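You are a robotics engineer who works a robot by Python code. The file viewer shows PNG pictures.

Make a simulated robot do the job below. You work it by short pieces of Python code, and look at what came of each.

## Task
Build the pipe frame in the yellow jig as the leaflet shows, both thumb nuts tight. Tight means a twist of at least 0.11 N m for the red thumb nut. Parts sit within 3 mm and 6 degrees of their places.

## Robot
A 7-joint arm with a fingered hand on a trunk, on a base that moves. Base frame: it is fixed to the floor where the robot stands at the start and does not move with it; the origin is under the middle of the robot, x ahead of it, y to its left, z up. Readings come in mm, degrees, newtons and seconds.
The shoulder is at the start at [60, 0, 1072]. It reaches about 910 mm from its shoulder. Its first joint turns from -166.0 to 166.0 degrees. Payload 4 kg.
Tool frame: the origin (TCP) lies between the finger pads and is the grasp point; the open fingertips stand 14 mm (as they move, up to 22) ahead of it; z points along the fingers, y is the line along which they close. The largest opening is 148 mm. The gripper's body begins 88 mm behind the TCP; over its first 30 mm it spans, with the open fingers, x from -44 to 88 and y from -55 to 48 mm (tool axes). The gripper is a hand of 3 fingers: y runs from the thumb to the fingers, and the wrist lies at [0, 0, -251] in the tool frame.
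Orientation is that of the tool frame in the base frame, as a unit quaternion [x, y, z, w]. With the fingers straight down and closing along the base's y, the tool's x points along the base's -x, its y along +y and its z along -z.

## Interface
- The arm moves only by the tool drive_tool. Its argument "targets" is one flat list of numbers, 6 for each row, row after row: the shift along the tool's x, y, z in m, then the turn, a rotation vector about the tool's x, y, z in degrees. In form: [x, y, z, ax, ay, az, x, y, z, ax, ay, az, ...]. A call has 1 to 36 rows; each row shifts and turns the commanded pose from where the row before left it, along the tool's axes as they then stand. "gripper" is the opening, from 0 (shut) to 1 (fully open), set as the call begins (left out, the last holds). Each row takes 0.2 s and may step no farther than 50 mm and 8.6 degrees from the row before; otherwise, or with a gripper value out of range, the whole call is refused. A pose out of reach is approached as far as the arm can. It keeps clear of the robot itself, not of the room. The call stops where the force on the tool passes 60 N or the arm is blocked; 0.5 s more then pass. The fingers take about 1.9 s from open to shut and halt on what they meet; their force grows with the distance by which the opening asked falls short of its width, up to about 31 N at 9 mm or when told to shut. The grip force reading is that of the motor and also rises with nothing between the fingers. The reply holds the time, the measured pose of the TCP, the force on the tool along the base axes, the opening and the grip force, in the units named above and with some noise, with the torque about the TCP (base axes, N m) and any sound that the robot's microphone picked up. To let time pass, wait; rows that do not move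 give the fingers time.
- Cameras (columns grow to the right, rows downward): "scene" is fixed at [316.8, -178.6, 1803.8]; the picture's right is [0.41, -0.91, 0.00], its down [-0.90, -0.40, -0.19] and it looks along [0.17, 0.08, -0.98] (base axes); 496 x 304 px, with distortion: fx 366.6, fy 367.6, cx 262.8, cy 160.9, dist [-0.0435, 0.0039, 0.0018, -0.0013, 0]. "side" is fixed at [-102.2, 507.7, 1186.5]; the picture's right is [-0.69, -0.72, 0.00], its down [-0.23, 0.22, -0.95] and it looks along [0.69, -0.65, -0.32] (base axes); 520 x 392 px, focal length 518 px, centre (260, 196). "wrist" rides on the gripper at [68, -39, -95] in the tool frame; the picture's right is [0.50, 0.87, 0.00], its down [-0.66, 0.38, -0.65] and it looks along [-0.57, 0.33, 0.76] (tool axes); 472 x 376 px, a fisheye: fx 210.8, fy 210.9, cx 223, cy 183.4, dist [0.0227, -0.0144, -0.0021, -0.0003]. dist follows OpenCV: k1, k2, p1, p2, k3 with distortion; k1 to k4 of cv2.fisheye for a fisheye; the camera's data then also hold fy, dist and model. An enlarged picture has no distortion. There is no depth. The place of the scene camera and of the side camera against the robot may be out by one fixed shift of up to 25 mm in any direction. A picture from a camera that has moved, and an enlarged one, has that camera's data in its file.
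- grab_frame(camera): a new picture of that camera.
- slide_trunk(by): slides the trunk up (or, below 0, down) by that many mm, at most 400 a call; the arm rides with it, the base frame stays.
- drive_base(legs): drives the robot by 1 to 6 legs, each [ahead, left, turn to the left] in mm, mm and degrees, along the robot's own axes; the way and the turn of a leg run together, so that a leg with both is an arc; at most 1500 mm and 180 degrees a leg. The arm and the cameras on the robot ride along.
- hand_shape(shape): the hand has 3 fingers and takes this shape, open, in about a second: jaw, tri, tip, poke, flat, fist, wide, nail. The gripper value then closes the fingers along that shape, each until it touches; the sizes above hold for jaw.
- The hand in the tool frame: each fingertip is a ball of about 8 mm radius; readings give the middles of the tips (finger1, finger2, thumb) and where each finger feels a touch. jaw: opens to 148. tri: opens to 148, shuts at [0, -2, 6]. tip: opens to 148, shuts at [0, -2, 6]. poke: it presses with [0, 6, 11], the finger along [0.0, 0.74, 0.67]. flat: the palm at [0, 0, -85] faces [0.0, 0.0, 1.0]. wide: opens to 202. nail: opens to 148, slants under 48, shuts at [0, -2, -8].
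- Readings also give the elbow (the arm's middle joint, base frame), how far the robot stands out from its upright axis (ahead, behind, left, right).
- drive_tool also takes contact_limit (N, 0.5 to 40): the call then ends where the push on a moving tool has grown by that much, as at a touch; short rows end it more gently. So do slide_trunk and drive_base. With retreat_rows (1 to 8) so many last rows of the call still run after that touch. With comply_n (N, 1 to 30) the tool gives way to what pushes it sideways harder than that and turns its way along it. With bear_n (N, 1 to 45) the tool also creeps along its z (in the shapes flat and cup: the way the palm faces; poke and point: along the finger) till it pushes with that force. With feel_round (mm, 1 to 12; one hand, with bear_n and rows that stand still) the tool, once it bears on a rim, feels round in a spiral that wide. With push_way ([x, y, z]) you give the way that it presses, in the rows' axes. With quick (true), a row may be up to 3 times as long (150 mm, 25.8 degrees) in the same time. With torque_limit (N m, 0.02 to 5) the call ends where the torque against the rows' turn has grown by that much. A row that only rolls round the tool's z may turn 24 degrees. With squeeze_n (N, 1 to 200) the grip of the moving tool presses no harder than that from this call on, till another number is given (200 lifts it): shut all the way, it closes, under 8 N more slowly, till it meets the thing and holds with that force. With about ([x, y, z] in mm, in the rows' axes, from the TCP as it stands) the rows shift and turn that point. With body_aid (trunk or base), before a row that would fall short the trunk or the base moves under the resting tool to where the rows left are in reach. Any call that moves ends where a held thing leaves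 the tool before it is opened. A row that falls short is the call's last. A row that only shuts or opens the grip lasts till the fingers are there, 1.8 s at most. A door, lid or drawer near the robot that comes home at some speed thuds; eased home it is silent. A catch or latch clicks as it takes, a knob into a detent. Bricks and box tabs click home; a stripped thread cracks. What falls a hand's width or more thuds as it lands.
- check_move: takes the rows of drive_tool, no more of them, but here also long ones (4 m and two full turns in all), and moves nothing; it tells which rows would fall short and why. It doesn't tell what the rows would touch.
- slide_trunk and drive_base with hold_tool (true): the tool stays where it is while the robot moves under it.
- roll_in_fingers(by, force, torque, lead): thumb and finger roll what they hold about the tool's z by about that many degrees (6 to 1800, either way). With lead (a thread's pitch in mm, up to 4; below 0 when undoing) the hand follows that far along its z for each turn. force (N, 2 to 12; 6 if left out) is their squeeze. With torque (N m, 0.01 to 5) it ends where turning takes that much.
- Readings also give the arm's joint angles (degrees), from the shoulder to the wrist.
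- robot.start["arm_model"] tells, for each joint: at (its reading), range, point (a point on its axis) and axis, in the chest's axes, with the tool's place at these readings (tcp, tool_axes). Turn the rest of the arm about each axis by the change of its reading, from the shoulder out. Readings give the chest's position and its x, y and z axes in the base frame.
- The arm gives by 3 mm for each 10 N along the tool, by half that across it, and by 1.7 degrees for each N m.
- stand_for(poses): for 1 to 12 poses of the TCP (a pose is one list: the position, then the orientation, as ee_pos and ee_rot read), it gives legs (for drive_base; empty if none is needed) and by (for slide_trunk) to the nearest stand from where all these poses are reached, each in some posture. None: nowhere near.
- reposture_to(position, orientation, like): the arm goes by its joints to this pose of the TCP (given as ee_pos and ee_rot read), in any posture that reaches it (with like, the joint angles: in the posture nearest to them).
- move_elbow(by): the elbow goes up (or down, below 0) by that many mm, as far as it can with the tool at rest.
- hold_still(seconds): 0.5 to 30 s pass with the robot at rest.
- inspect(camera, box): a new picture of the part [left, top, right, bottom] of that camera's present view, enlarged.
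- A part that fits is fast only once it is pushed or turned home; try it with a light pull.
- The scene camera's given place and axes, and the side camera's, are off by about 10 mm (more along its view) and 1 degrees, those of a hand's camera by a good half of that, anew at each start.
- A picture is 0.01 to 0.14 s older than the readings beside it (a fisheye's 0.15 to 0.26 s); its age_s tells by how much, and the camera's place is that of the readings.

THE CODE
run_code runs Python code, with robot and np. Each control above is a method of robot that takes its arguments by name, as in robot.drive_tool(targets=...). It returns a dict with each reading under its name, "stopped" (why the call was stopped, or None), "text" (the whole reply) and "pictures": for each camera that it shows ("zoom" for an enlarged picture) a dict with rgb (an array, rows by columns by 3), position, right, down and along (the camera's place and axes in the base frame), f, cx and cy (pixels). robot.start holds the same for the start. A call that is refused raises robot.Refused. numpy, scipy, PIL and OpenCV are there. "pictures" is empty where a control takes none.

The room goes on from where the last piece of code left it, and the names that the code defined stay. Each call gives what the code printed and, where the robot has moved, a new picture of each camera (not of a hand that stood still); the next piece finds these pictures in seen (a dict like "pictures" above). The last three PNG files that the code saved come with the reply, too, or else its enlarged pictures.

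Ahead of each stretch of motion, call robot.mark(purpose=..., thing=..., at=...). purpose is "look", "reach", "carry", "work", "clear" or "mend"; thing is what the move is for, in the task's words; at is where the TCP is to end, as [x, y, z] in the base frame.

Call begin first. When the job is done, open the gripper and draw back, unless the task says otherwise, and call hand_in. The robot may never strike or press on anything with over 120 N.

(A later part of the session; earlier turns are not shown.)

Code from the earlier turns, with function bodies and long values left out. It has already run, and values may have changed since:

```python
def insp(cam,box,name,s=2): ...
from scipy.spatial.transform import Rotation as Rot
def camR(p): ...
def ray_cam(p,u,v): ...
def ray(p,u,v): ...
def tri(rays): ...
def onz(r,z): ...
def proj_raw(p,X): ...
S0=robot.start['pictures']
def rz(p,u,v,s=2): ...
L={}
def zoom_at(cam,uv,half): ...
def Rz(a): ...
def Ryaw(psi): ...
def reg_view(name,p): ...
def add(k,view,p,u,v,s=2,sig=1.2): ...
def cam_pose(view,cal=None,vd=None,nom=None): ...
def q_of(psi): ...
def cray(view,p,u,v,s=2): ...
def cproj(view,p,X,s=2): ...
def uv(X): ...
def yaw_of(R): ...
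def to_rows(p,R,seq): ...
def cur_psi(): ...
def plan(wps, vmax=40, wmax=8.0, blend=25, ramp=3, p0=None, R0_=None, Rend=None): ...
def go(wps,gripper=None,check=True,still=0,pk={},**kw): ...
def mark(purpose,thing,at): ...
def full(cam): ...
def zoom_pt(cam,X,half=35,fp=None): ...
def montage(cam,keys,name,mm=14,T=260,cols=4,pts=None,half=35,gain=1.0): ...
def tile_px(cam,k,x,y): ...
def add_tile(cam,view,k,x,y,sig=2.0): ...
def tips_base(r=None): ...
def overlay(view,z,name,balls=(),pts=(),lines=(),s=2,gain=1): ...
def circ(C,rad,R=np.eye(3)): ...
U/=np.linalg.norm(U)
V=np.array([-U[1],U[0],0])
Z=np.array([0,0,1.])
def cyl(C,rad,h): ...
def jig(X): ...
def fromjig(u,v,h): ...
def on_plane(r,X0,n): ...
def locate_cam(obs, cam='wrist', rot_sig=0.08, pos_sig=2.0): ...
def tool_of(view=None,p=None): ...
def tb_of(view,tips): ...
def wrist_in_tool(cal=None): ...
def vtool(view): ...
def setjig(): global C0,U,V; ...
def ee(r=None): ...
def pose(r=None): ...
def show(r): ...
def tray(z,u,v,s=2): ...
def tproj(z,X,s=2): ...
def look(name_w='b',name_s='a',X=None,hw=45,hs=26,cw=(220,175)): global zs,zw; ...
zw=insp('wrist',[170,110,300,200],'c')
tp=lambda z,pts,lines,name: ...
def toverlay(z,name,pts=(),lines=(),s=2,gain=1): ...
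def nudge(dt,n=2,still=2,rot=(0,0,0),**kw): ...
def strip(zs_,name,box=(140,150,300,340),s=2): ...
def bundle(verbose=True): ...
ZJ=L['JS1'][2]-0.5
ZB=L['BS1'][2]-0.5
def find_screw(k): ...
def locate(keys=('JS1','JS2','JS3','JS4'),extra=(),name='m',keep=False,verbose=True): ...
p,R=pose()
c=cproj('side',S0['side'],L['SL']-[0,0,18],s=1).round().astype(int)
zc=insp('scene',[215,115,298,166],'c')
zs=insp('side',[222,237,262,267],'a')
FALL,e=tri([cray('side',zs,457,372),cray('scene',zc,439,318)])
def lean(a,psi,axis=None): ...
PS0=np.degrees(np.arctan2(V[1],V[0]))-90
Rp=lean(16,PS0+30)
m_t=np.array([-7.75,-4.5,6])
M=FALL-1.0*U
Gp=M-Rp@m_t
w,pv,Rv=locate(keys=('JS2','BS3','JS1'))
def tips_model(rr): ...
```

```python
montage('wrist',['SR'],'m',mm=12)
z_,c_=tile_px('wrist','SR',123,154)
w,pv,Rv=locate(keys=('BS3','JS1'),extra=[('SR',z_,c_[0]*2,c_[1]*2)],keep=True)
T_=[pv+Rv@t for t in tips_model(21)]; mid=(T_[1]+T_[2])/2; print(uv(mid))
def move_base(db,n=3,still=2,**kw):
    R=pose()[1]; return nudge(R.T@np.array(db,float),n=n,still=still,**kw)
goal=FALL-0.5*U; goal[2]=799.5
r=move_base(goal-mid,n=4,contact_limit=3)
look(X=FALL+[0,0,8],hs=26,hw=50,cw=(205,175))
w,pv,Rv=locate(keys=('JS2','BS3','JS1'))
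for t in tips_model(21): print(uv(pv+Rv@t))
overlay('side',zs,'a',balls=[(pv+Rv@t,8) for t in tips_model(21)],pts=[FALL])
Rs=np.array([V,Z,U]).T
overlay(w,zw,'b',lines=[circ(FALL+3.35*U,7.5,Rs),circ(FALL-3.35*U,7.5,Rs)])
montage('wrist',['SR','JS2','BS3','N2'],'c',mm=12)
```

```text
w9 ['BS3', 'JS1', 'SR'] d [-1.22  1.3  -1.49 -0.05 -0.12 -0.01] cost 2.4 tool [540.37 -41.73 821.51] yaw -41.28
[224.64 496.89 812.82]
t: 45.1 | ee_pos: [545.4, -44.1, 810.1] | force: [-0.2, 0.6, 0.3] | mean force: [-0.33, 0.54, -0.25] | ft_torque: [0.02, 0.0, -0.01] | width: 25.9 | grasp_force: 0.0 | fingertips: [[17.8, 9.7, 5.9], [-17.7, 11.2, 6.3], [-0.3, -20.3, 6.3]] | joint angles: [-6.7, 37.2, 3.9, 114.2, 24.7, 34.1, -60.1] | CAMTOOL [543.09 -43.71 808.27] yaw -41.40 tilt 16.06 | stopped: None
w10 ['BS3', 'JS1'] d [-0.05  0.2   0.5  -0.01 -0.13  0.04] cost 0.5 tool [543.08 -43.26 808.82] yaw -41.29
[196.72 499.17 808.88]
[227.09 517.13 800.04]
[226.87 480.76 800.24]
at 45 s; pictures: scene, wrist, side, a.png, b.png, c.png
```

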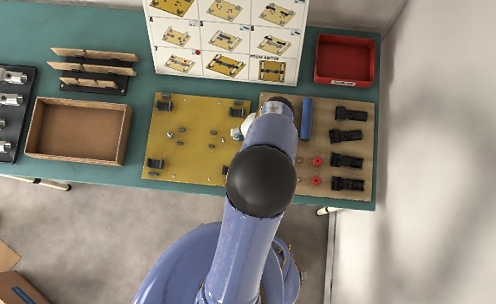

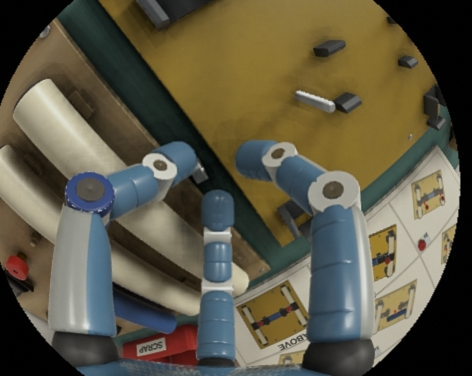

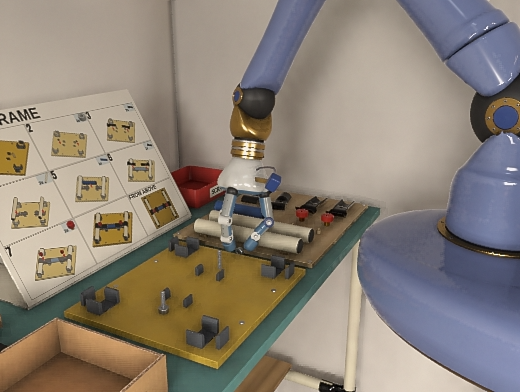

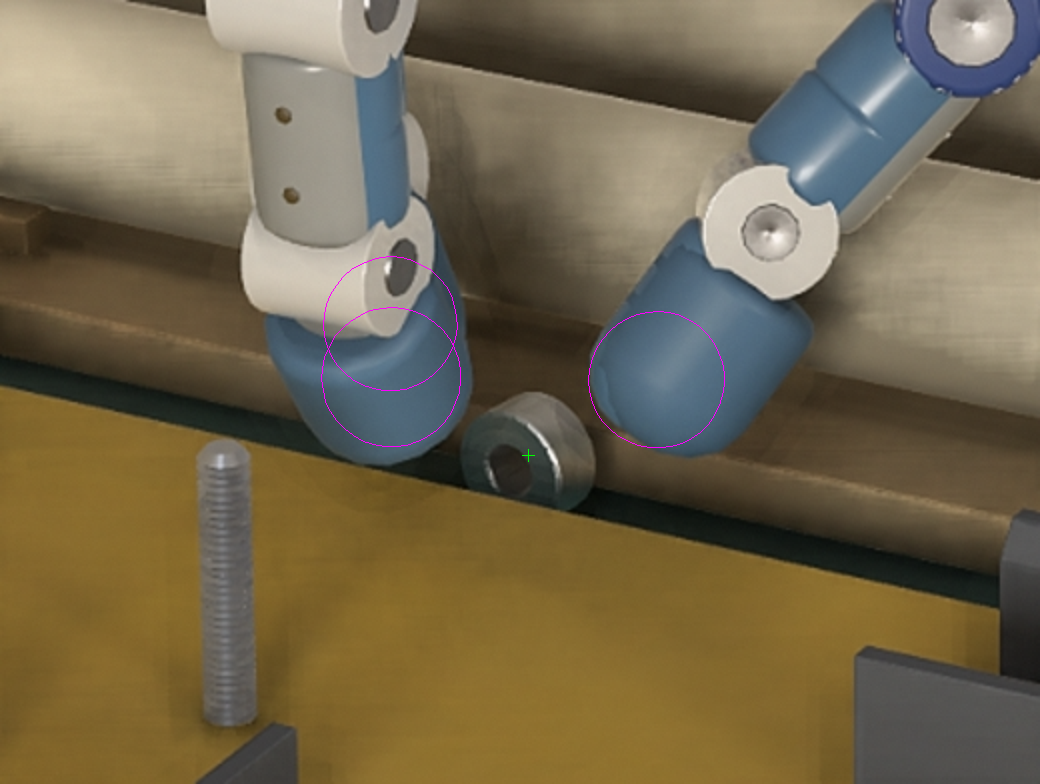

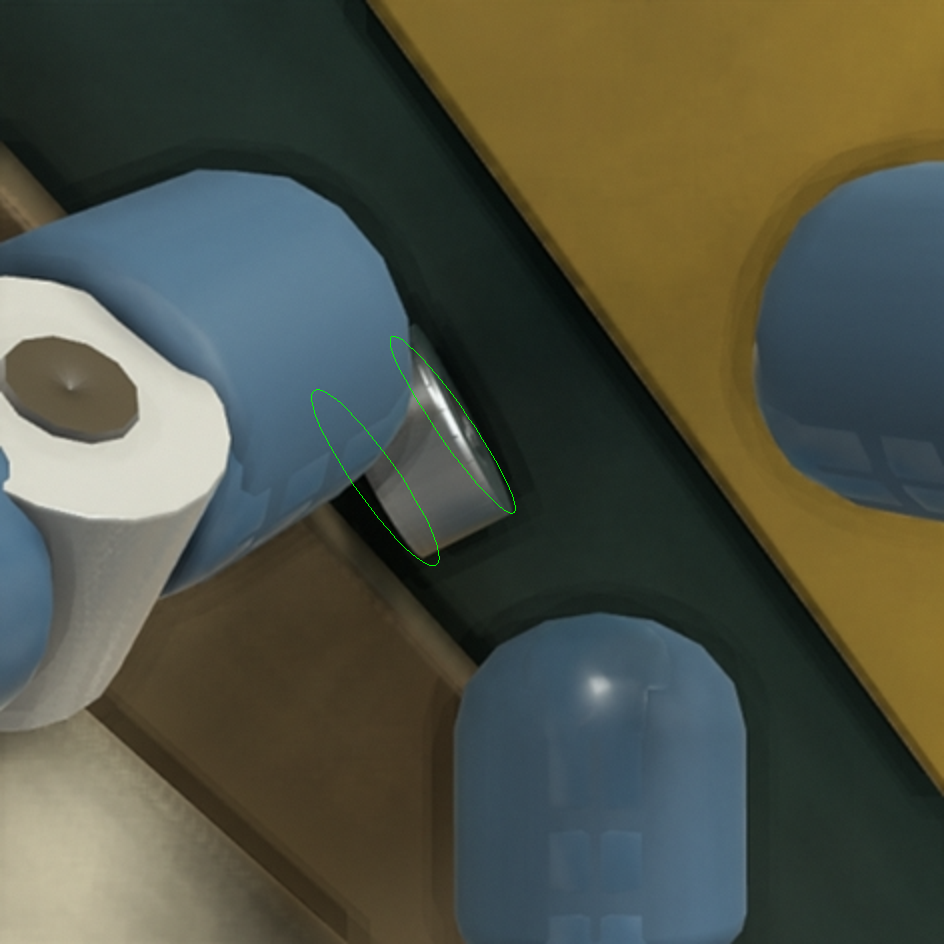

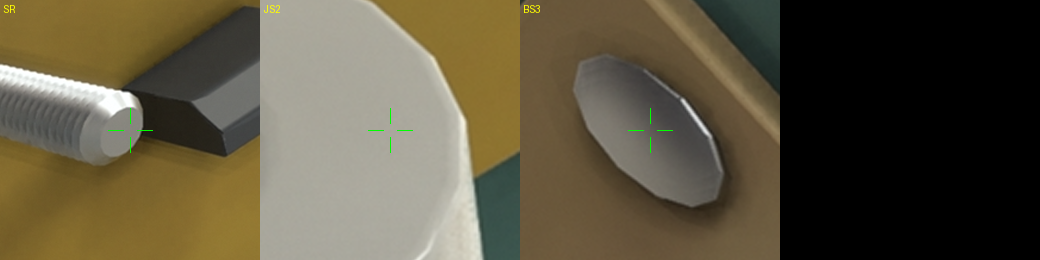

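```python
r=move_base(0.5*U-0.7*V-11.2*Z,n=5,contact_limit=2.5)
look(X=FALL+[0,0,4],hs=24,hw=45,cw=(205,180))
w,pv,Rv=locate(keys=('JS2','BS3','JS1'))
for t in r['fingertips']: print(uv(pv+Rv@np.array(t)))
overlay(w,zw,'b',lines=[circ(FALL+3.35*U,7.5,Rs),circ(FALL-3.35*U,7.5,Rs)])
```

```text
t: 46.8 | ee_pos: [544.6, -44.5, 799.2] | force: [0.2, 0.1, 0.7] | mean force: [-0.15, 0.38, 0.23] | ft_torque: [0.01, 0.02, 0.02] | width: 25.9 | grasp_force: 0.0 | fingertips: [[17.8, 9.7, 5.9], [-16.8, 10.8, 5.6], [-0.3, -20.3, 6.3]] | touch: [-, [-26.8, 10.5, 7.0], -] | joint angles: [-6.1, 38.8, 4.4, 114.2, 25.0, 32.5, -60.9] | CAMTOOL [544.22 -44.1  797.17] yaw -41.38 tilt 16.08 | stopped: None
w11 ['BS3', 'JS1'] d [-1.81 -0.1   0.11 -0.07 -0.02  0.11] cost 1.5 tool [542.32 -44.13 797.23] yaw -41.28
[198.02 497.66 797.17]
[226.47 515.7  789.21]
[227.29 480.51 788.39]
at 47 s; pictures: scene, wrist, side, a.png, b.png
```

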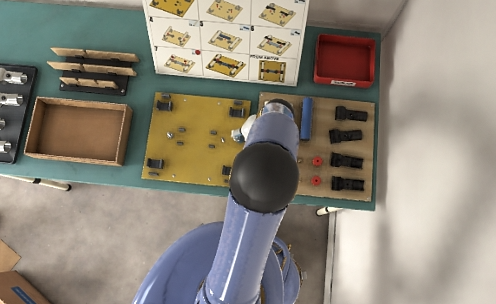

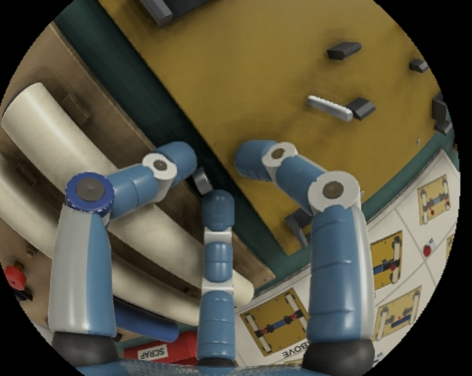

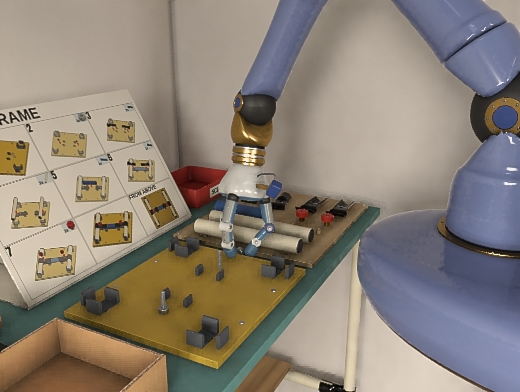

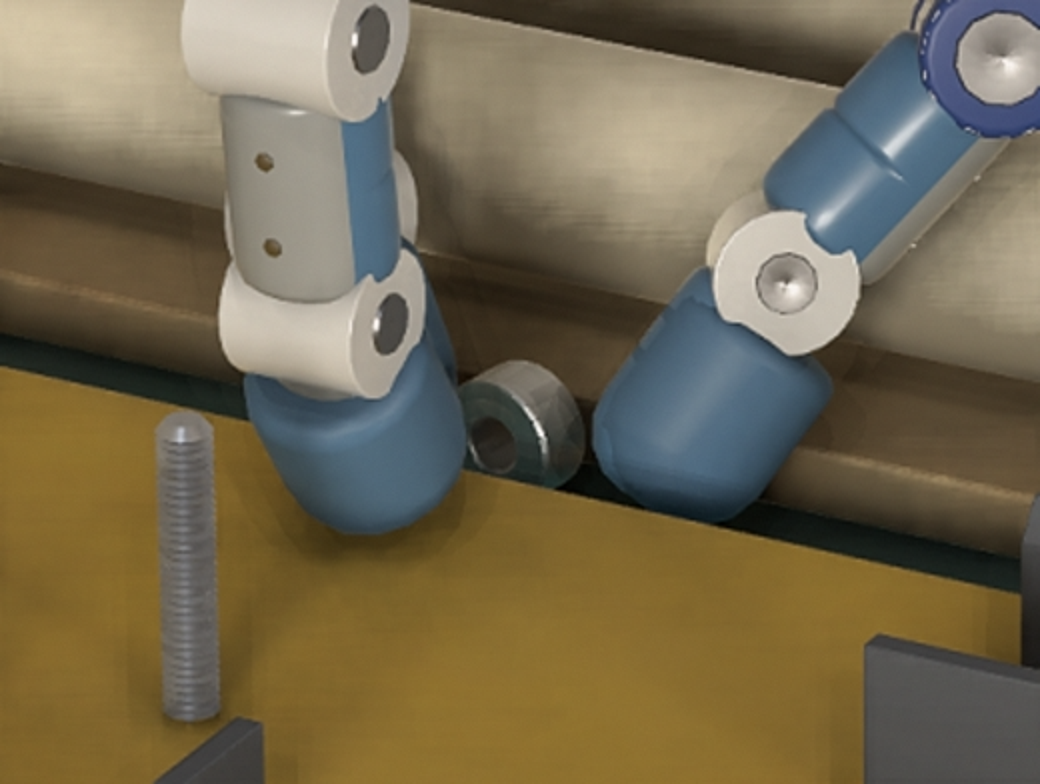

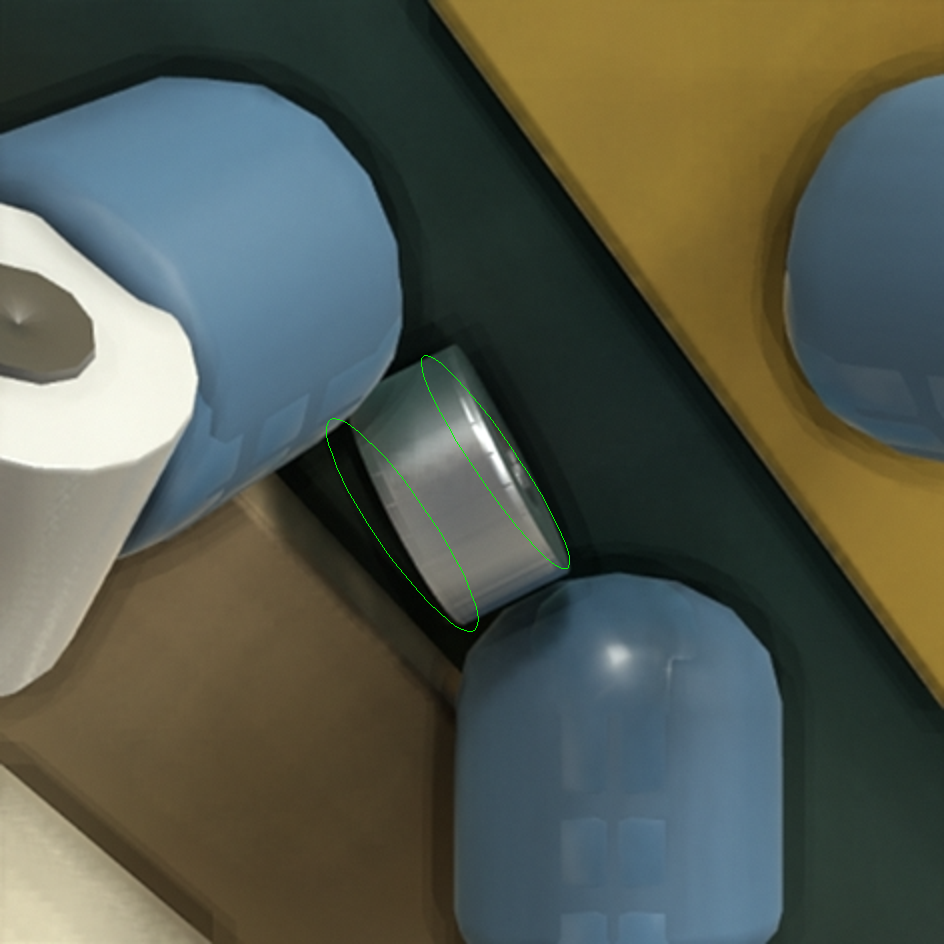

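```python
r=show(robot.drive_tool(targets=[0]*6*4,gripper=12/148,squeeze_n=4))
look(X=FALL+[0,0,4],hs=24,hw=45,cw=(205,180))
```

```text
t: 48.1 | ee_pos: [542.8, -44.2, 800.1] | force: [-0.1, 0.6, 3.5] | mean force: [-0.22, 0.51, 2.22] | ft_torque: [0.0, 0.03, -0.01] | width: 13.8 | grasp_force: 4.4 | fingertips: [[9.7, 5.8, 4.4], [-10.3, 6.6, 4.6], [0.5, -12.9, 5.3]] | touch: [[8.0, 6.4, 12.4], [-7.9, 1.3, 7.2], [-3.0, -9.2, 7.5]] | joint angles: [-6.0, 38.7, 4.4, 114.2, 25.0, 32.7, -60.9] | CAMTOOL [543.37 -44.72 797.37] yaw -41.28 tilt 16.18 | stopped: None
at 48 s; pictures: scene, wrist, side, b.png, a.png
```

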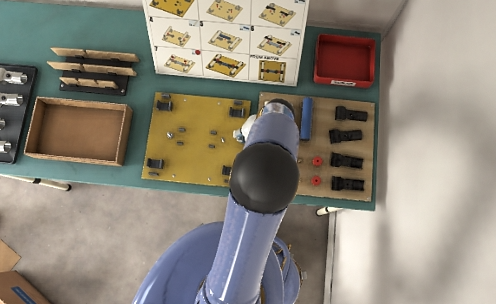

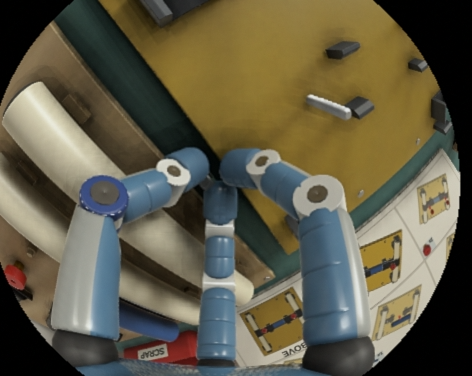

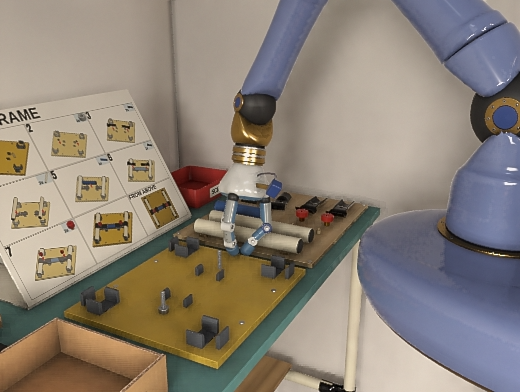

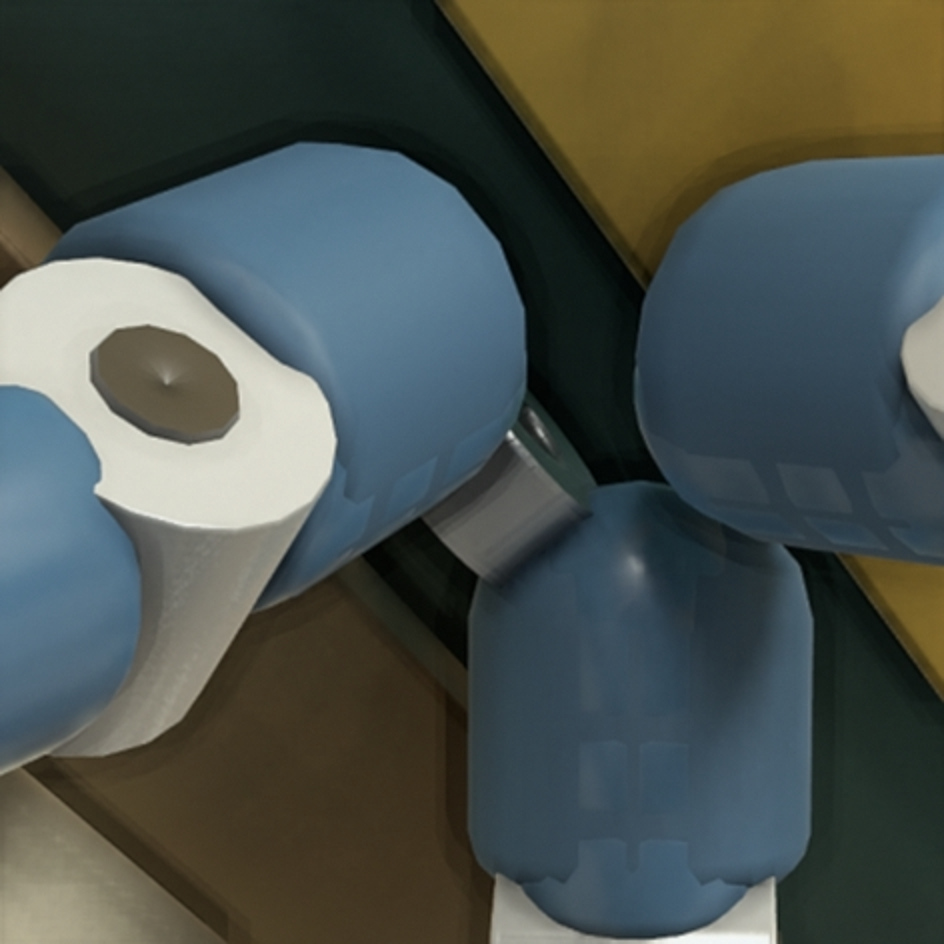

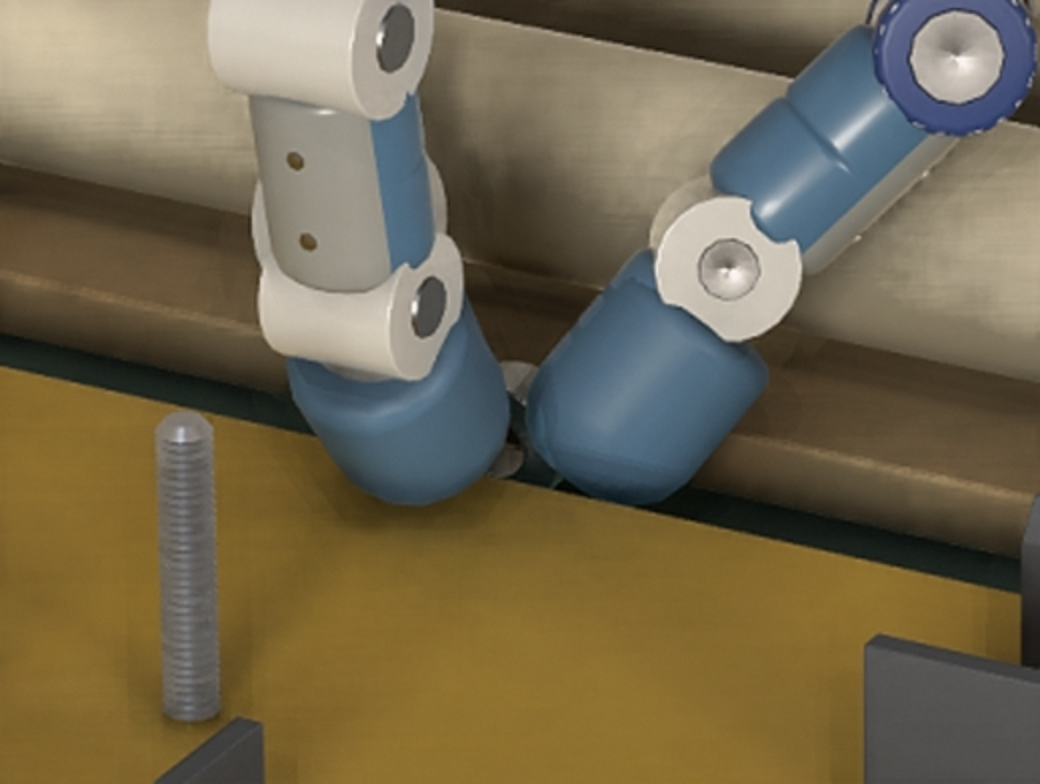

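```python
r=move_base(5*Z,n=3,still=2)
look(X=FALL+[0,0,6],hs=24,hw=45,cw=(205,180))
```

```text
t: 49.6 | ee_pos: [541.6, -43.4, 804.4] | force: [-0.3, -0.5, -0.5] | mean force: [-0.18, -0.25, 0.11] | ft_torque: [0.0, -0.03, 0.0] | width: 13.4 | grasp_force: 2.8 | fingertips: [[10.5, 5.4, 4.6], [-9.9, 5.2, 5.1], [-0.4, -11.6, 5.0]] | joint angles: [-6.3, 38.0, 4.3, 114.4, 24.8, 33.0, -60.5] | CAMTOOL [542.43 -43.45 802.62] yaw -41.32 tilt 16.09 | stopped: None
at 50 s; pictures: scene, wrist, side, b.png, a.png
```

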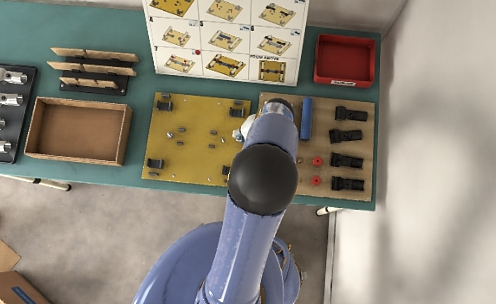

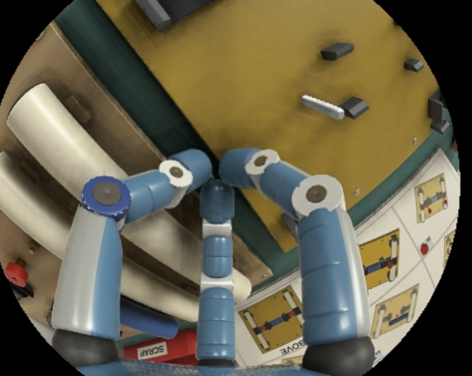

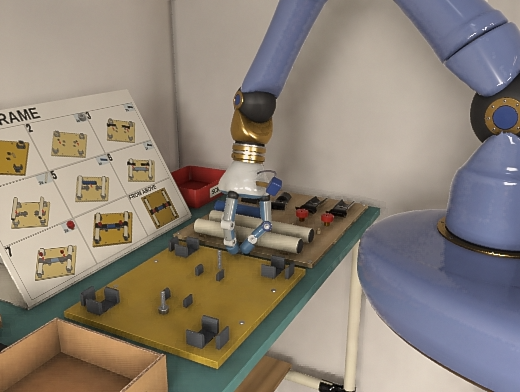

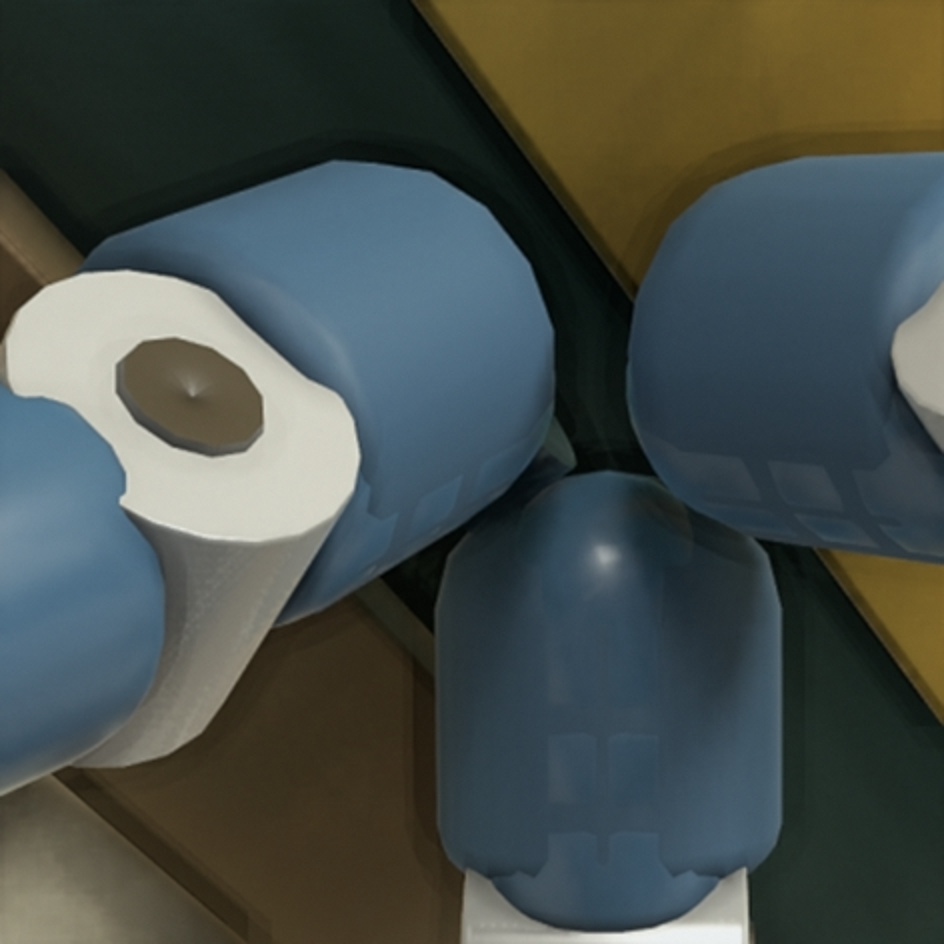

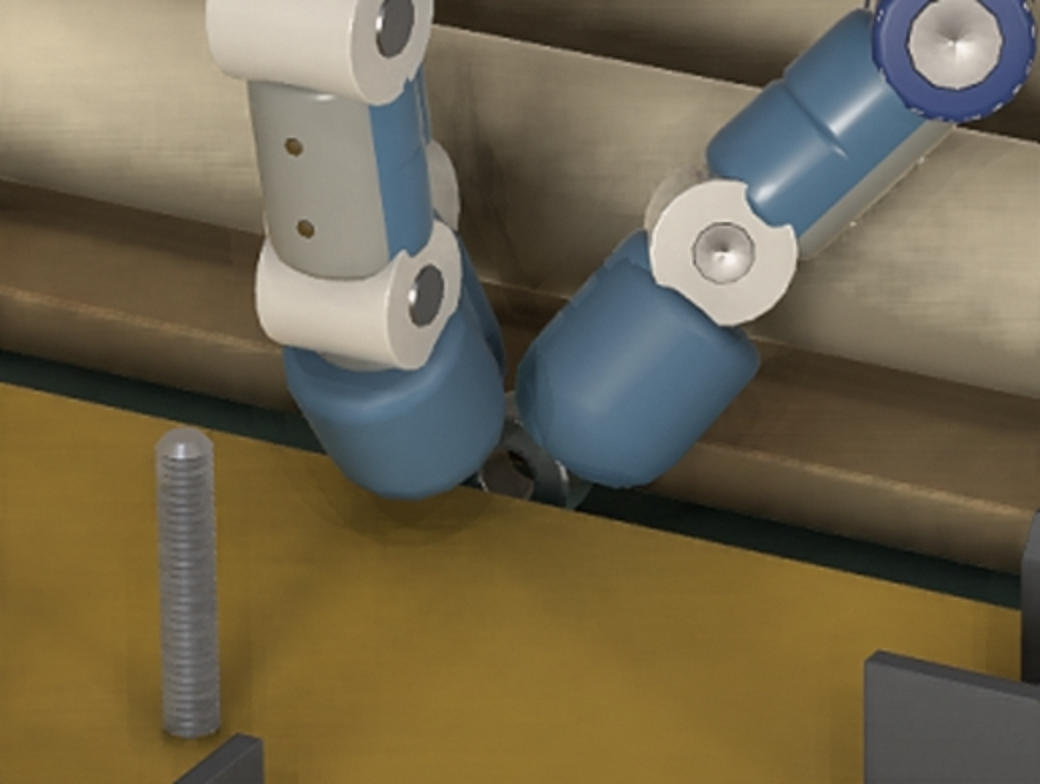

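```python
r=show(robot.drive_tool(targets=[0]*6*3,gripper=34/148))
look(X=FALL+[0,0,3],hs=20,hw=45,cw=(205,175))
w,pv,Rv=locate(keys=('JS2','BS3','JS1'))
for t in r['fingertips']: print(uv(pv+Rv@np.array(t)))
```

```text
t: 50.9 | ee_pos: [541.6, -43.5, 804.4] | force: [0.4, 0.0, -0.4] | mean force: [0.04, 0.02, -0.1] | ft_torque: [0.02, -0.02, 0.03] | width: 33.9 | grasp_force: 0.0 | fingertips: [[20.9, 13.3, 5.8], [-21.9, 12.2, 6.1], [-0.2, -25.0, 6.0]] | joint angles: [-6.3, 38.0, 4.3, 114.4, 24.8, 33.0, -60.5] | CAMTOOL [542.43 -43.45 802.61] yaw -41.33 tilt 16.09 | stopped: None
w12 ['BS3', 'JS1'] d [-0.81  0.2  -0.27 -0.04 -0.    0.05] cost 0.4 tool [541.55 -43.22 802.3 ] yaw -41.28
[192.64 498.83 803.57]
[228.82 519.   792.73]
[228.41 475.94 793.16]
at 51 s; pictures: scene, wrist, side, b.png, a.png
```

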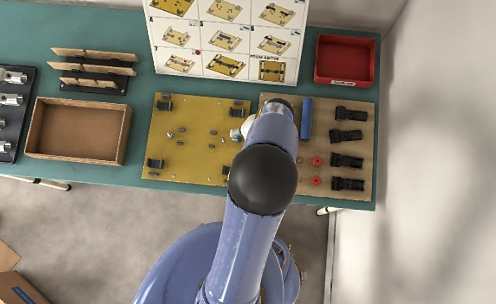

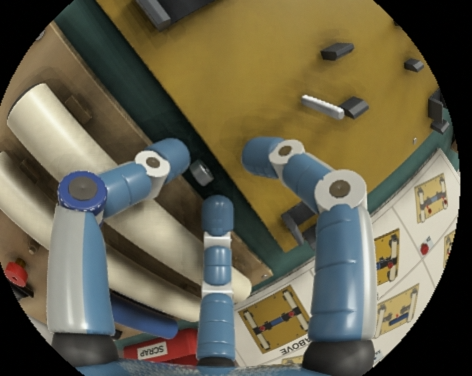

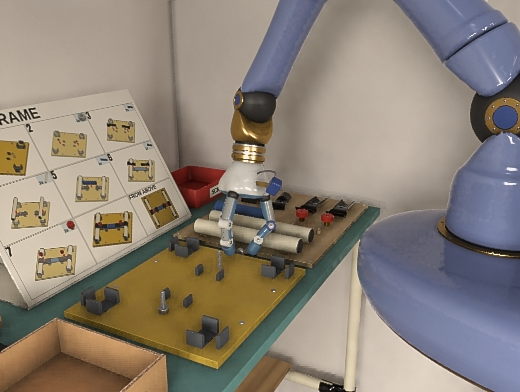

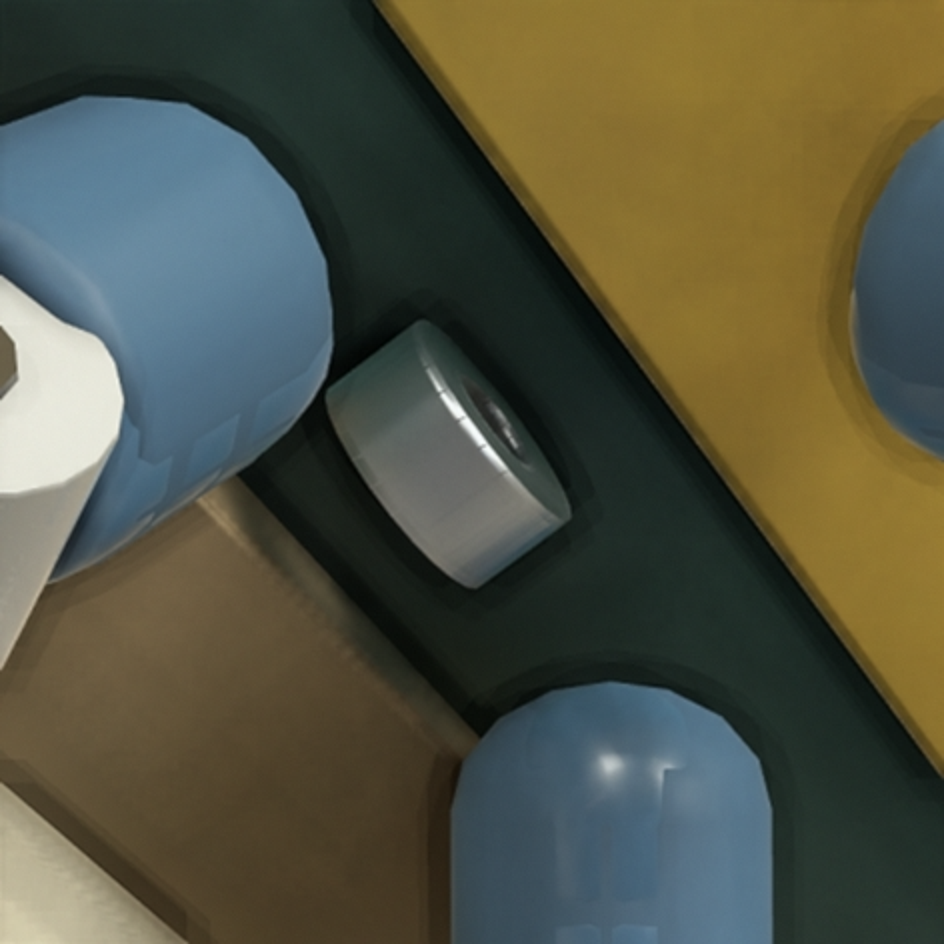

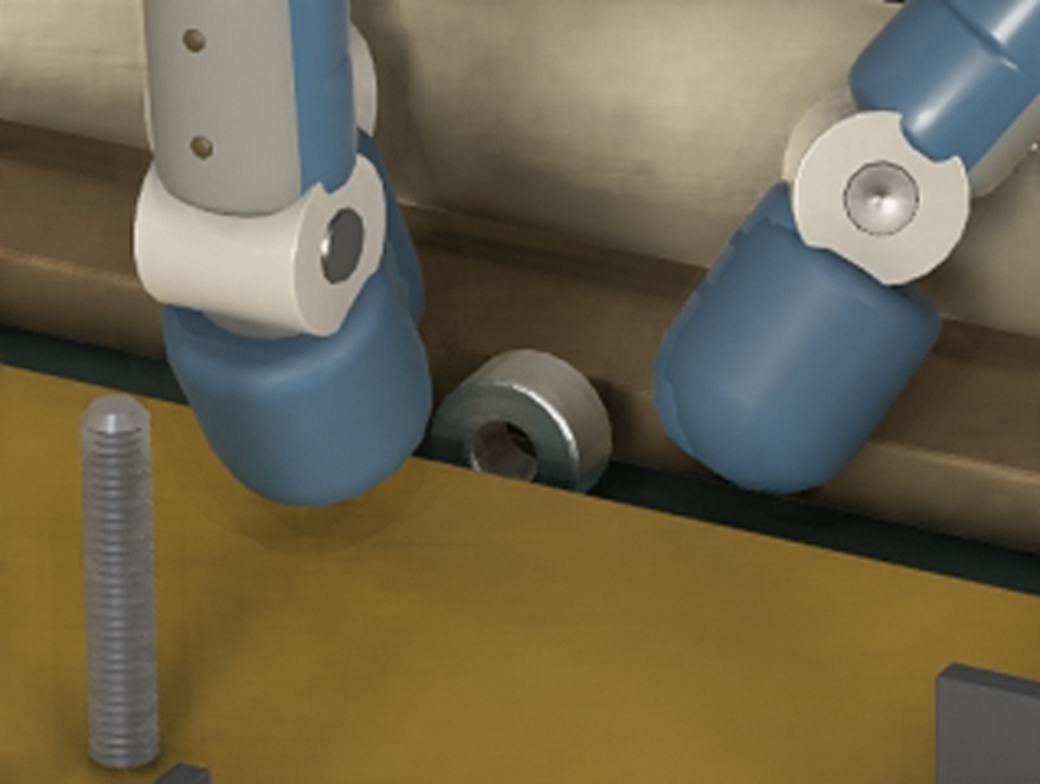

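```python
cs=[onz(cray(w,zw,*p),786.7) for p in [(425,320),(326,398),(472,589),(571,515)]]
for c in cs: print(uv(c))
X,e=tri([cray(w,zw,449,455),cray('side',zs,520,436)]); print(uv(X),e)
for p,z in [((374,0),ZJ),((943,775),ZJ),((232,487),ZB),((440,700),ZB),((0,783),806),((185,943),806)]: print(uv(onz(cray(w,zw,*p),z)))
```

```text
[219.44 487.36 786.7 ]
[226.86 487.86 786.7 ]
[227.79 504.35 786.7 ]
[219.95 503.9  786.7 ]
[223.42 495.47 786.8 ] [np.float64(0.02827089996178235), np.float64(0.028270899961754737)]
[210.62 469.53 789.75]
[210.62 536.48 789.75]
[234.38 488.68 787.62]
[233.93 509.38 787.62]
[248.69 485.98 806.  ]
[248.72 500.93 806.  ]
at 51 s; pictures: none, as the robot has not moved
```

```python
r=move_base(-1.5*U-1.8*V-3.5*Z,n=2,still=0,gripper=27/148)
r=show(robot.drive_tool(targets=[0]*6*3,gripper=15/148,squeeze_n=2.5))
look(X=FALL+[0,0,3],hs=20,hw=45,cw=(205,175))
```

```text
t: 51.8 | ee_pos: [540.3, -42.0, 800.9] | force: [-0.1, 1.1, -0.4] | ft_torque: [-0.01, -0.01, -0.02] | width: 27.5 | grasp_force: 0.1 | fingertips: [[16.5, 9.4, 5.3], [-17.2, 10.6, 5.1], [-1.1, -19.9, 4.0]] | joint angles: [-6.3, 38.3, 4.5, 114.8, 25.0, 32.4, -60.7] | CAMTOOL [540.69 -42.52 798.55] yaw -41.35 tilt 16.06 | stopped: None
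t: 52.9 | ee_pos: [540.2, -42.2, 801.0] | force: [0.4, -0.4, 0.3] | mean force: [0.1, -0.02, 0.21] | ft_torque: [-0.01, 0.03, 0.0] | width: 16.3 | grasp_force: 2.1 | fingertips: [[11.1, 6.0, 4.3], [-13.5, 7.9, 4.4], [-0.5, -14.0, 4.9]] | touch: [-, [-10.6, 2.8, 8.6], [-4.6, -8.8, 9.5]] | joint angles: [-6.3, 38.2, 4.5, 114.8, 25.0, 32.4, -60.7] | CAMTOOL [540.66 -42.62 798.63] yaw -41.35 tilt 16.06 | stopped: None
at 53 s; pictures: scene, wrist, side, b.png, a.png
```

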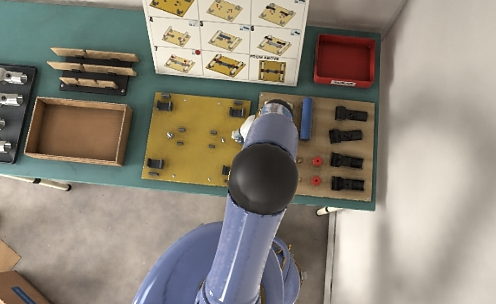

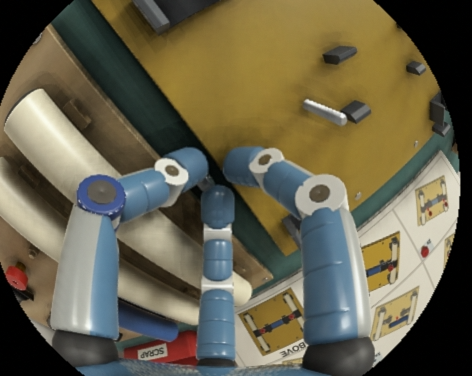

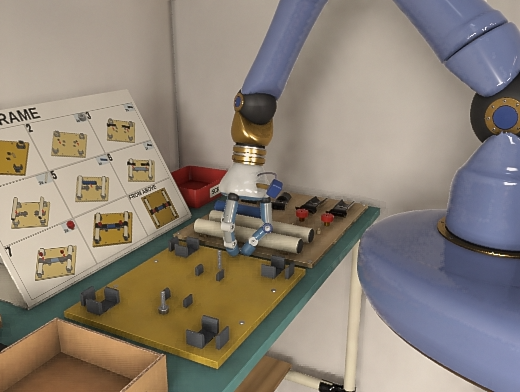

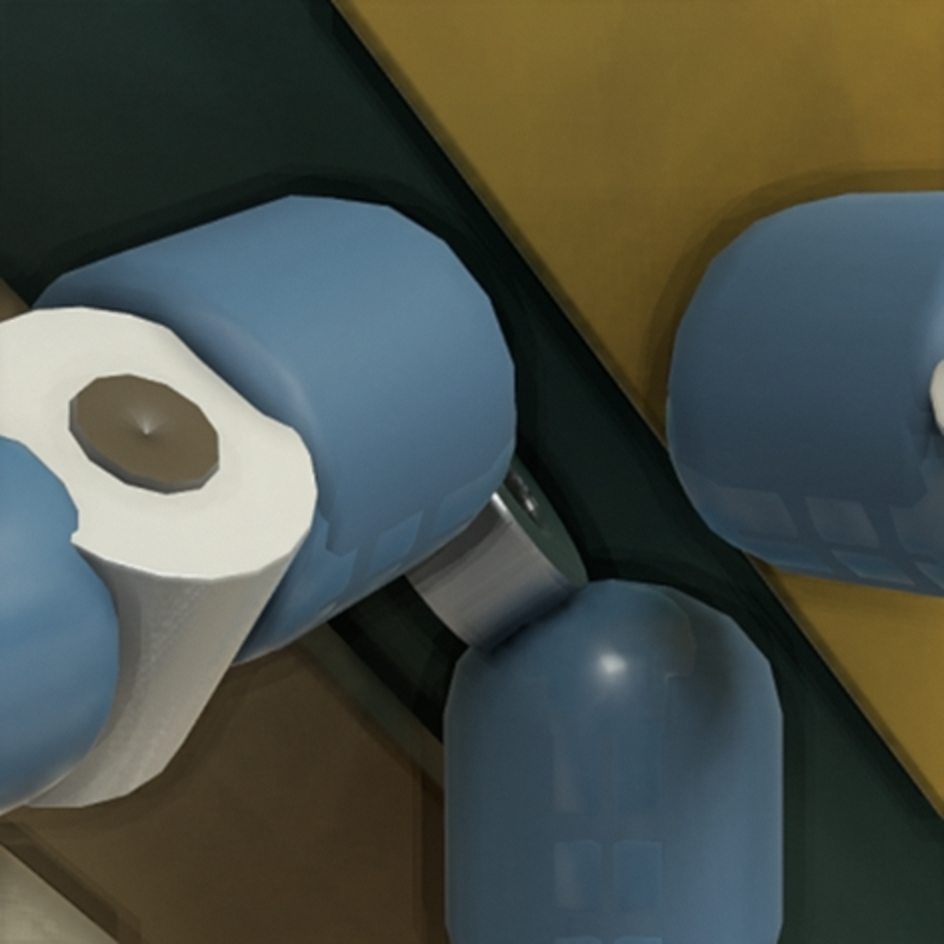

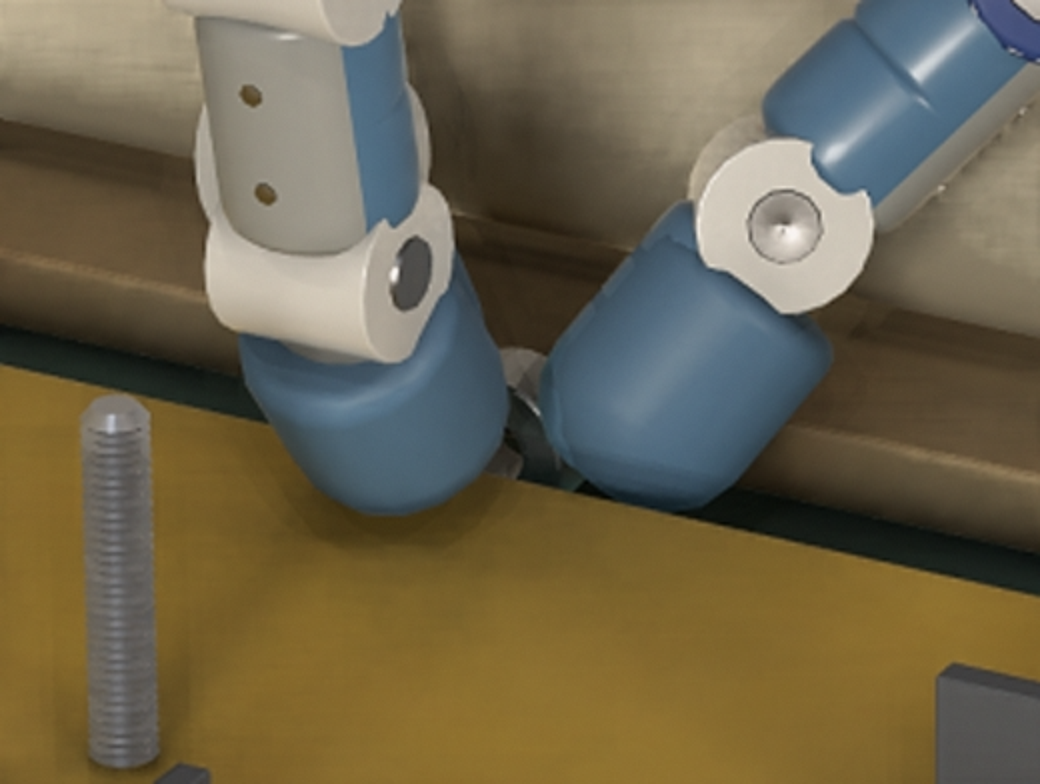

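```python
r=move_base(-5*U,n=4,still=2,contact_limit=3)
look(X=FALL+[0,0,3],hs=20,hw=45,cw=(205,175))
```

```text
t: 54.3 | ee_pos: [539.5, -38.1, 803.0] | force: [0.8, 0.0, 0.8] | mean force: [0.9, -0.61, 1.62] | ft_torque: [-0.04, 0.0, -0.03] | width: 15.4 | grasp_force: 2.8 | fingertips: [[11.1, 6.0, 4.3], [-12.6, 7.6, 5.3], [-0.3, -12.8, 5.8]] | touch: [-, [-10.4, 5.5, 10.4], [-5.2, -10.8, 8.9]] | joint angles: [-6.8, 38.1, 4.6, 115.0, 25.1, 32.2, -60.2] | CAMTOOL [538.26 -39.08 799.52] yaw -41.39 tilt 16.06 | stopped: None
at 54 s; pictures: scene, wrist, side, b.png, a.png
```

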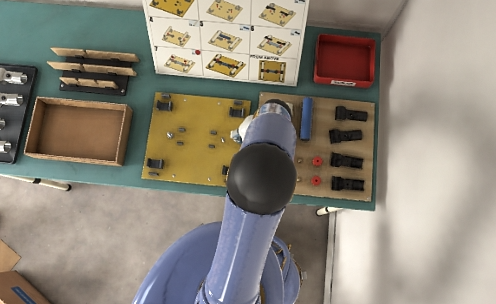

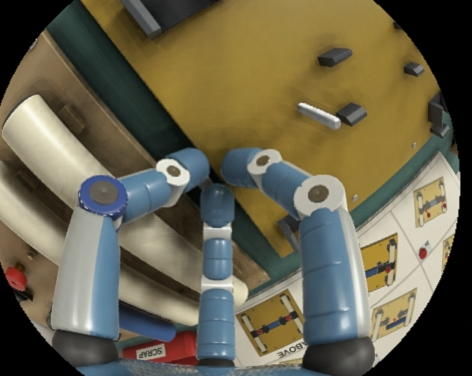

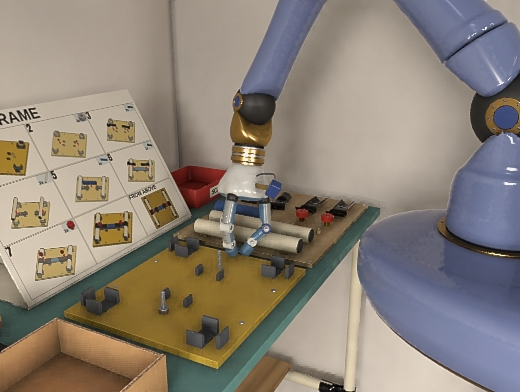

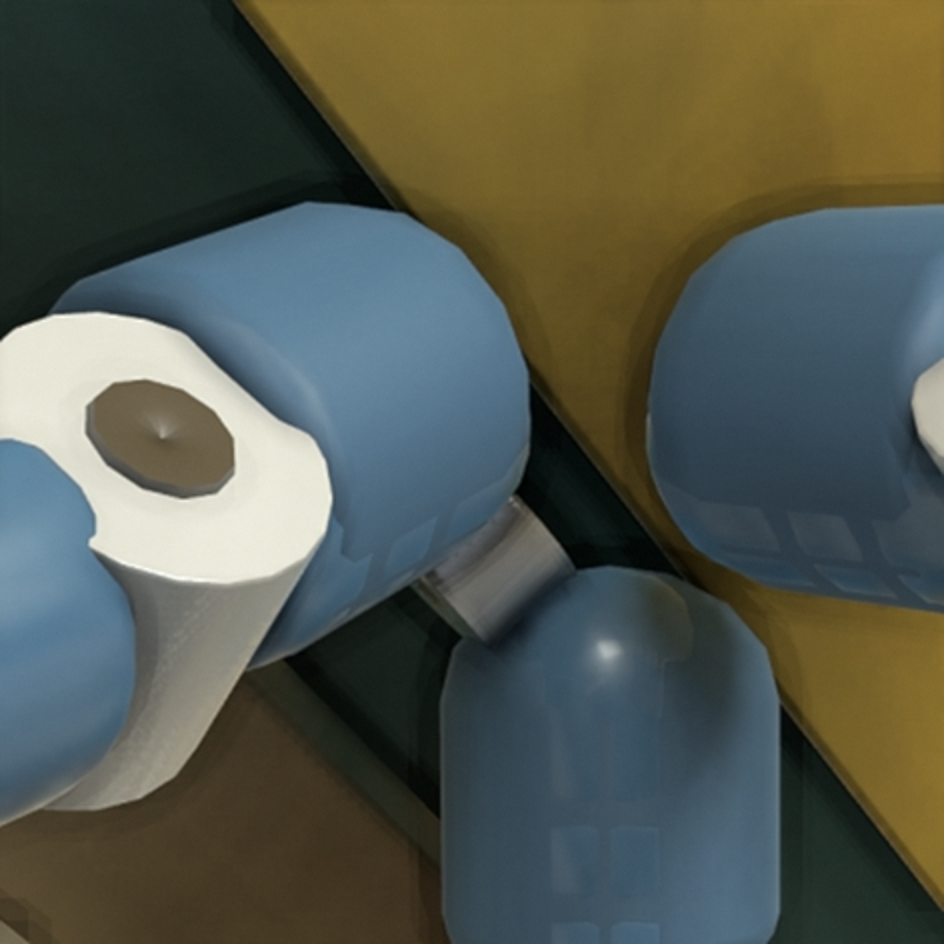

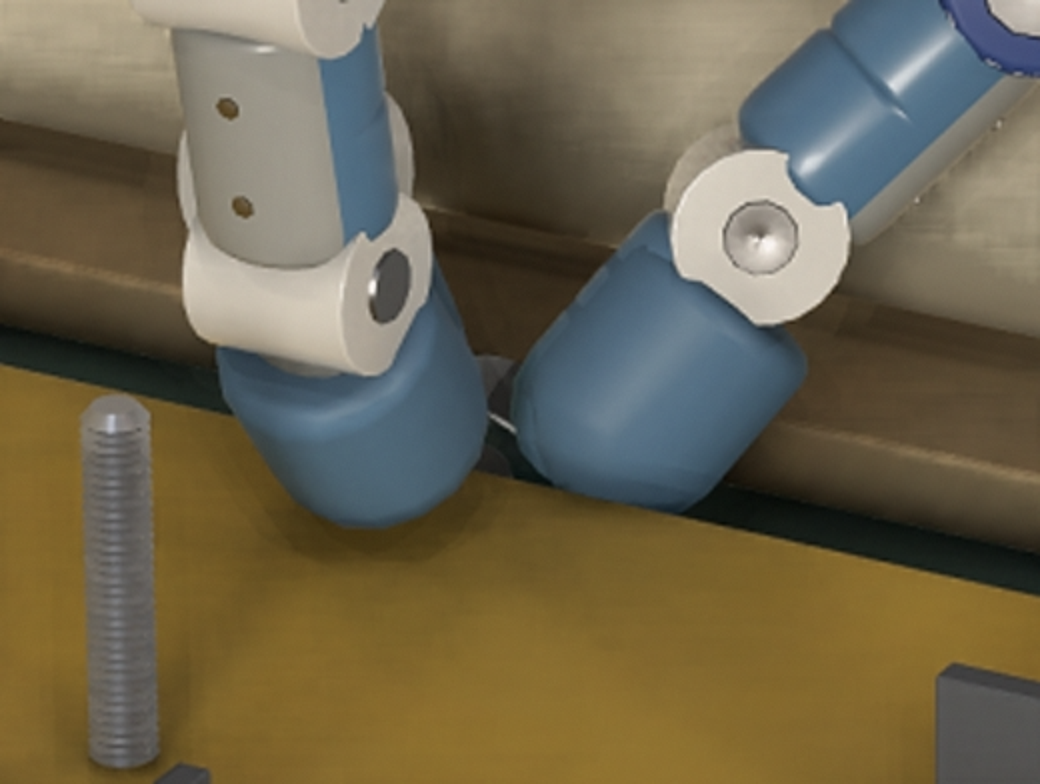

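```python
r=show(robot.drive_tool(targets=[0]*6*3,gripper=38/148))
look(X=FALL+[0,0,3],hs=20,hw=45,cw=(205,175))
w,pv,Rv=locate(keys=('JS2','BS3','JS1'))
for t in r['fingertips']: print(uv(pv+Rv@np.array(t)))
```

```text
t: 55.7 | ee_pos: [538.5, -38.3, 800.6] | force: [0.3, 0.2, -0.7] | mean force: [0.04, -0.04, 0.25] | ft_torque: [-0.01, -0.01, 0.02] | width: 38.0 | grasp_force: 0.2 | fingertips: [[22.7, 13.2, 6.0], [-23.8, 12.1, 6.3], [0.5, -26.8, 5.7]] | joint angles: [-6.8, 38.2, 4.6, 114.9, 25.1, 32.1, -60.2] | CAMTOOL [539.14 -38.48 799.5 ] yaw -41.38 tilt 16.00 | stopped: None
w13 ['BS3', 'JS1'] d [-0.89  0.24  0.04 -0.05 -0.05  0.08] cost 0.6 tool [538.19 -38.11 799.51] yaw -41.29
[185.2  496.35 800.98]
[224.48 518.34 789.28]
[222.85 472.52 790.61]
at 56 s; pictures: scene, wrist, side, b.png, a.png
```

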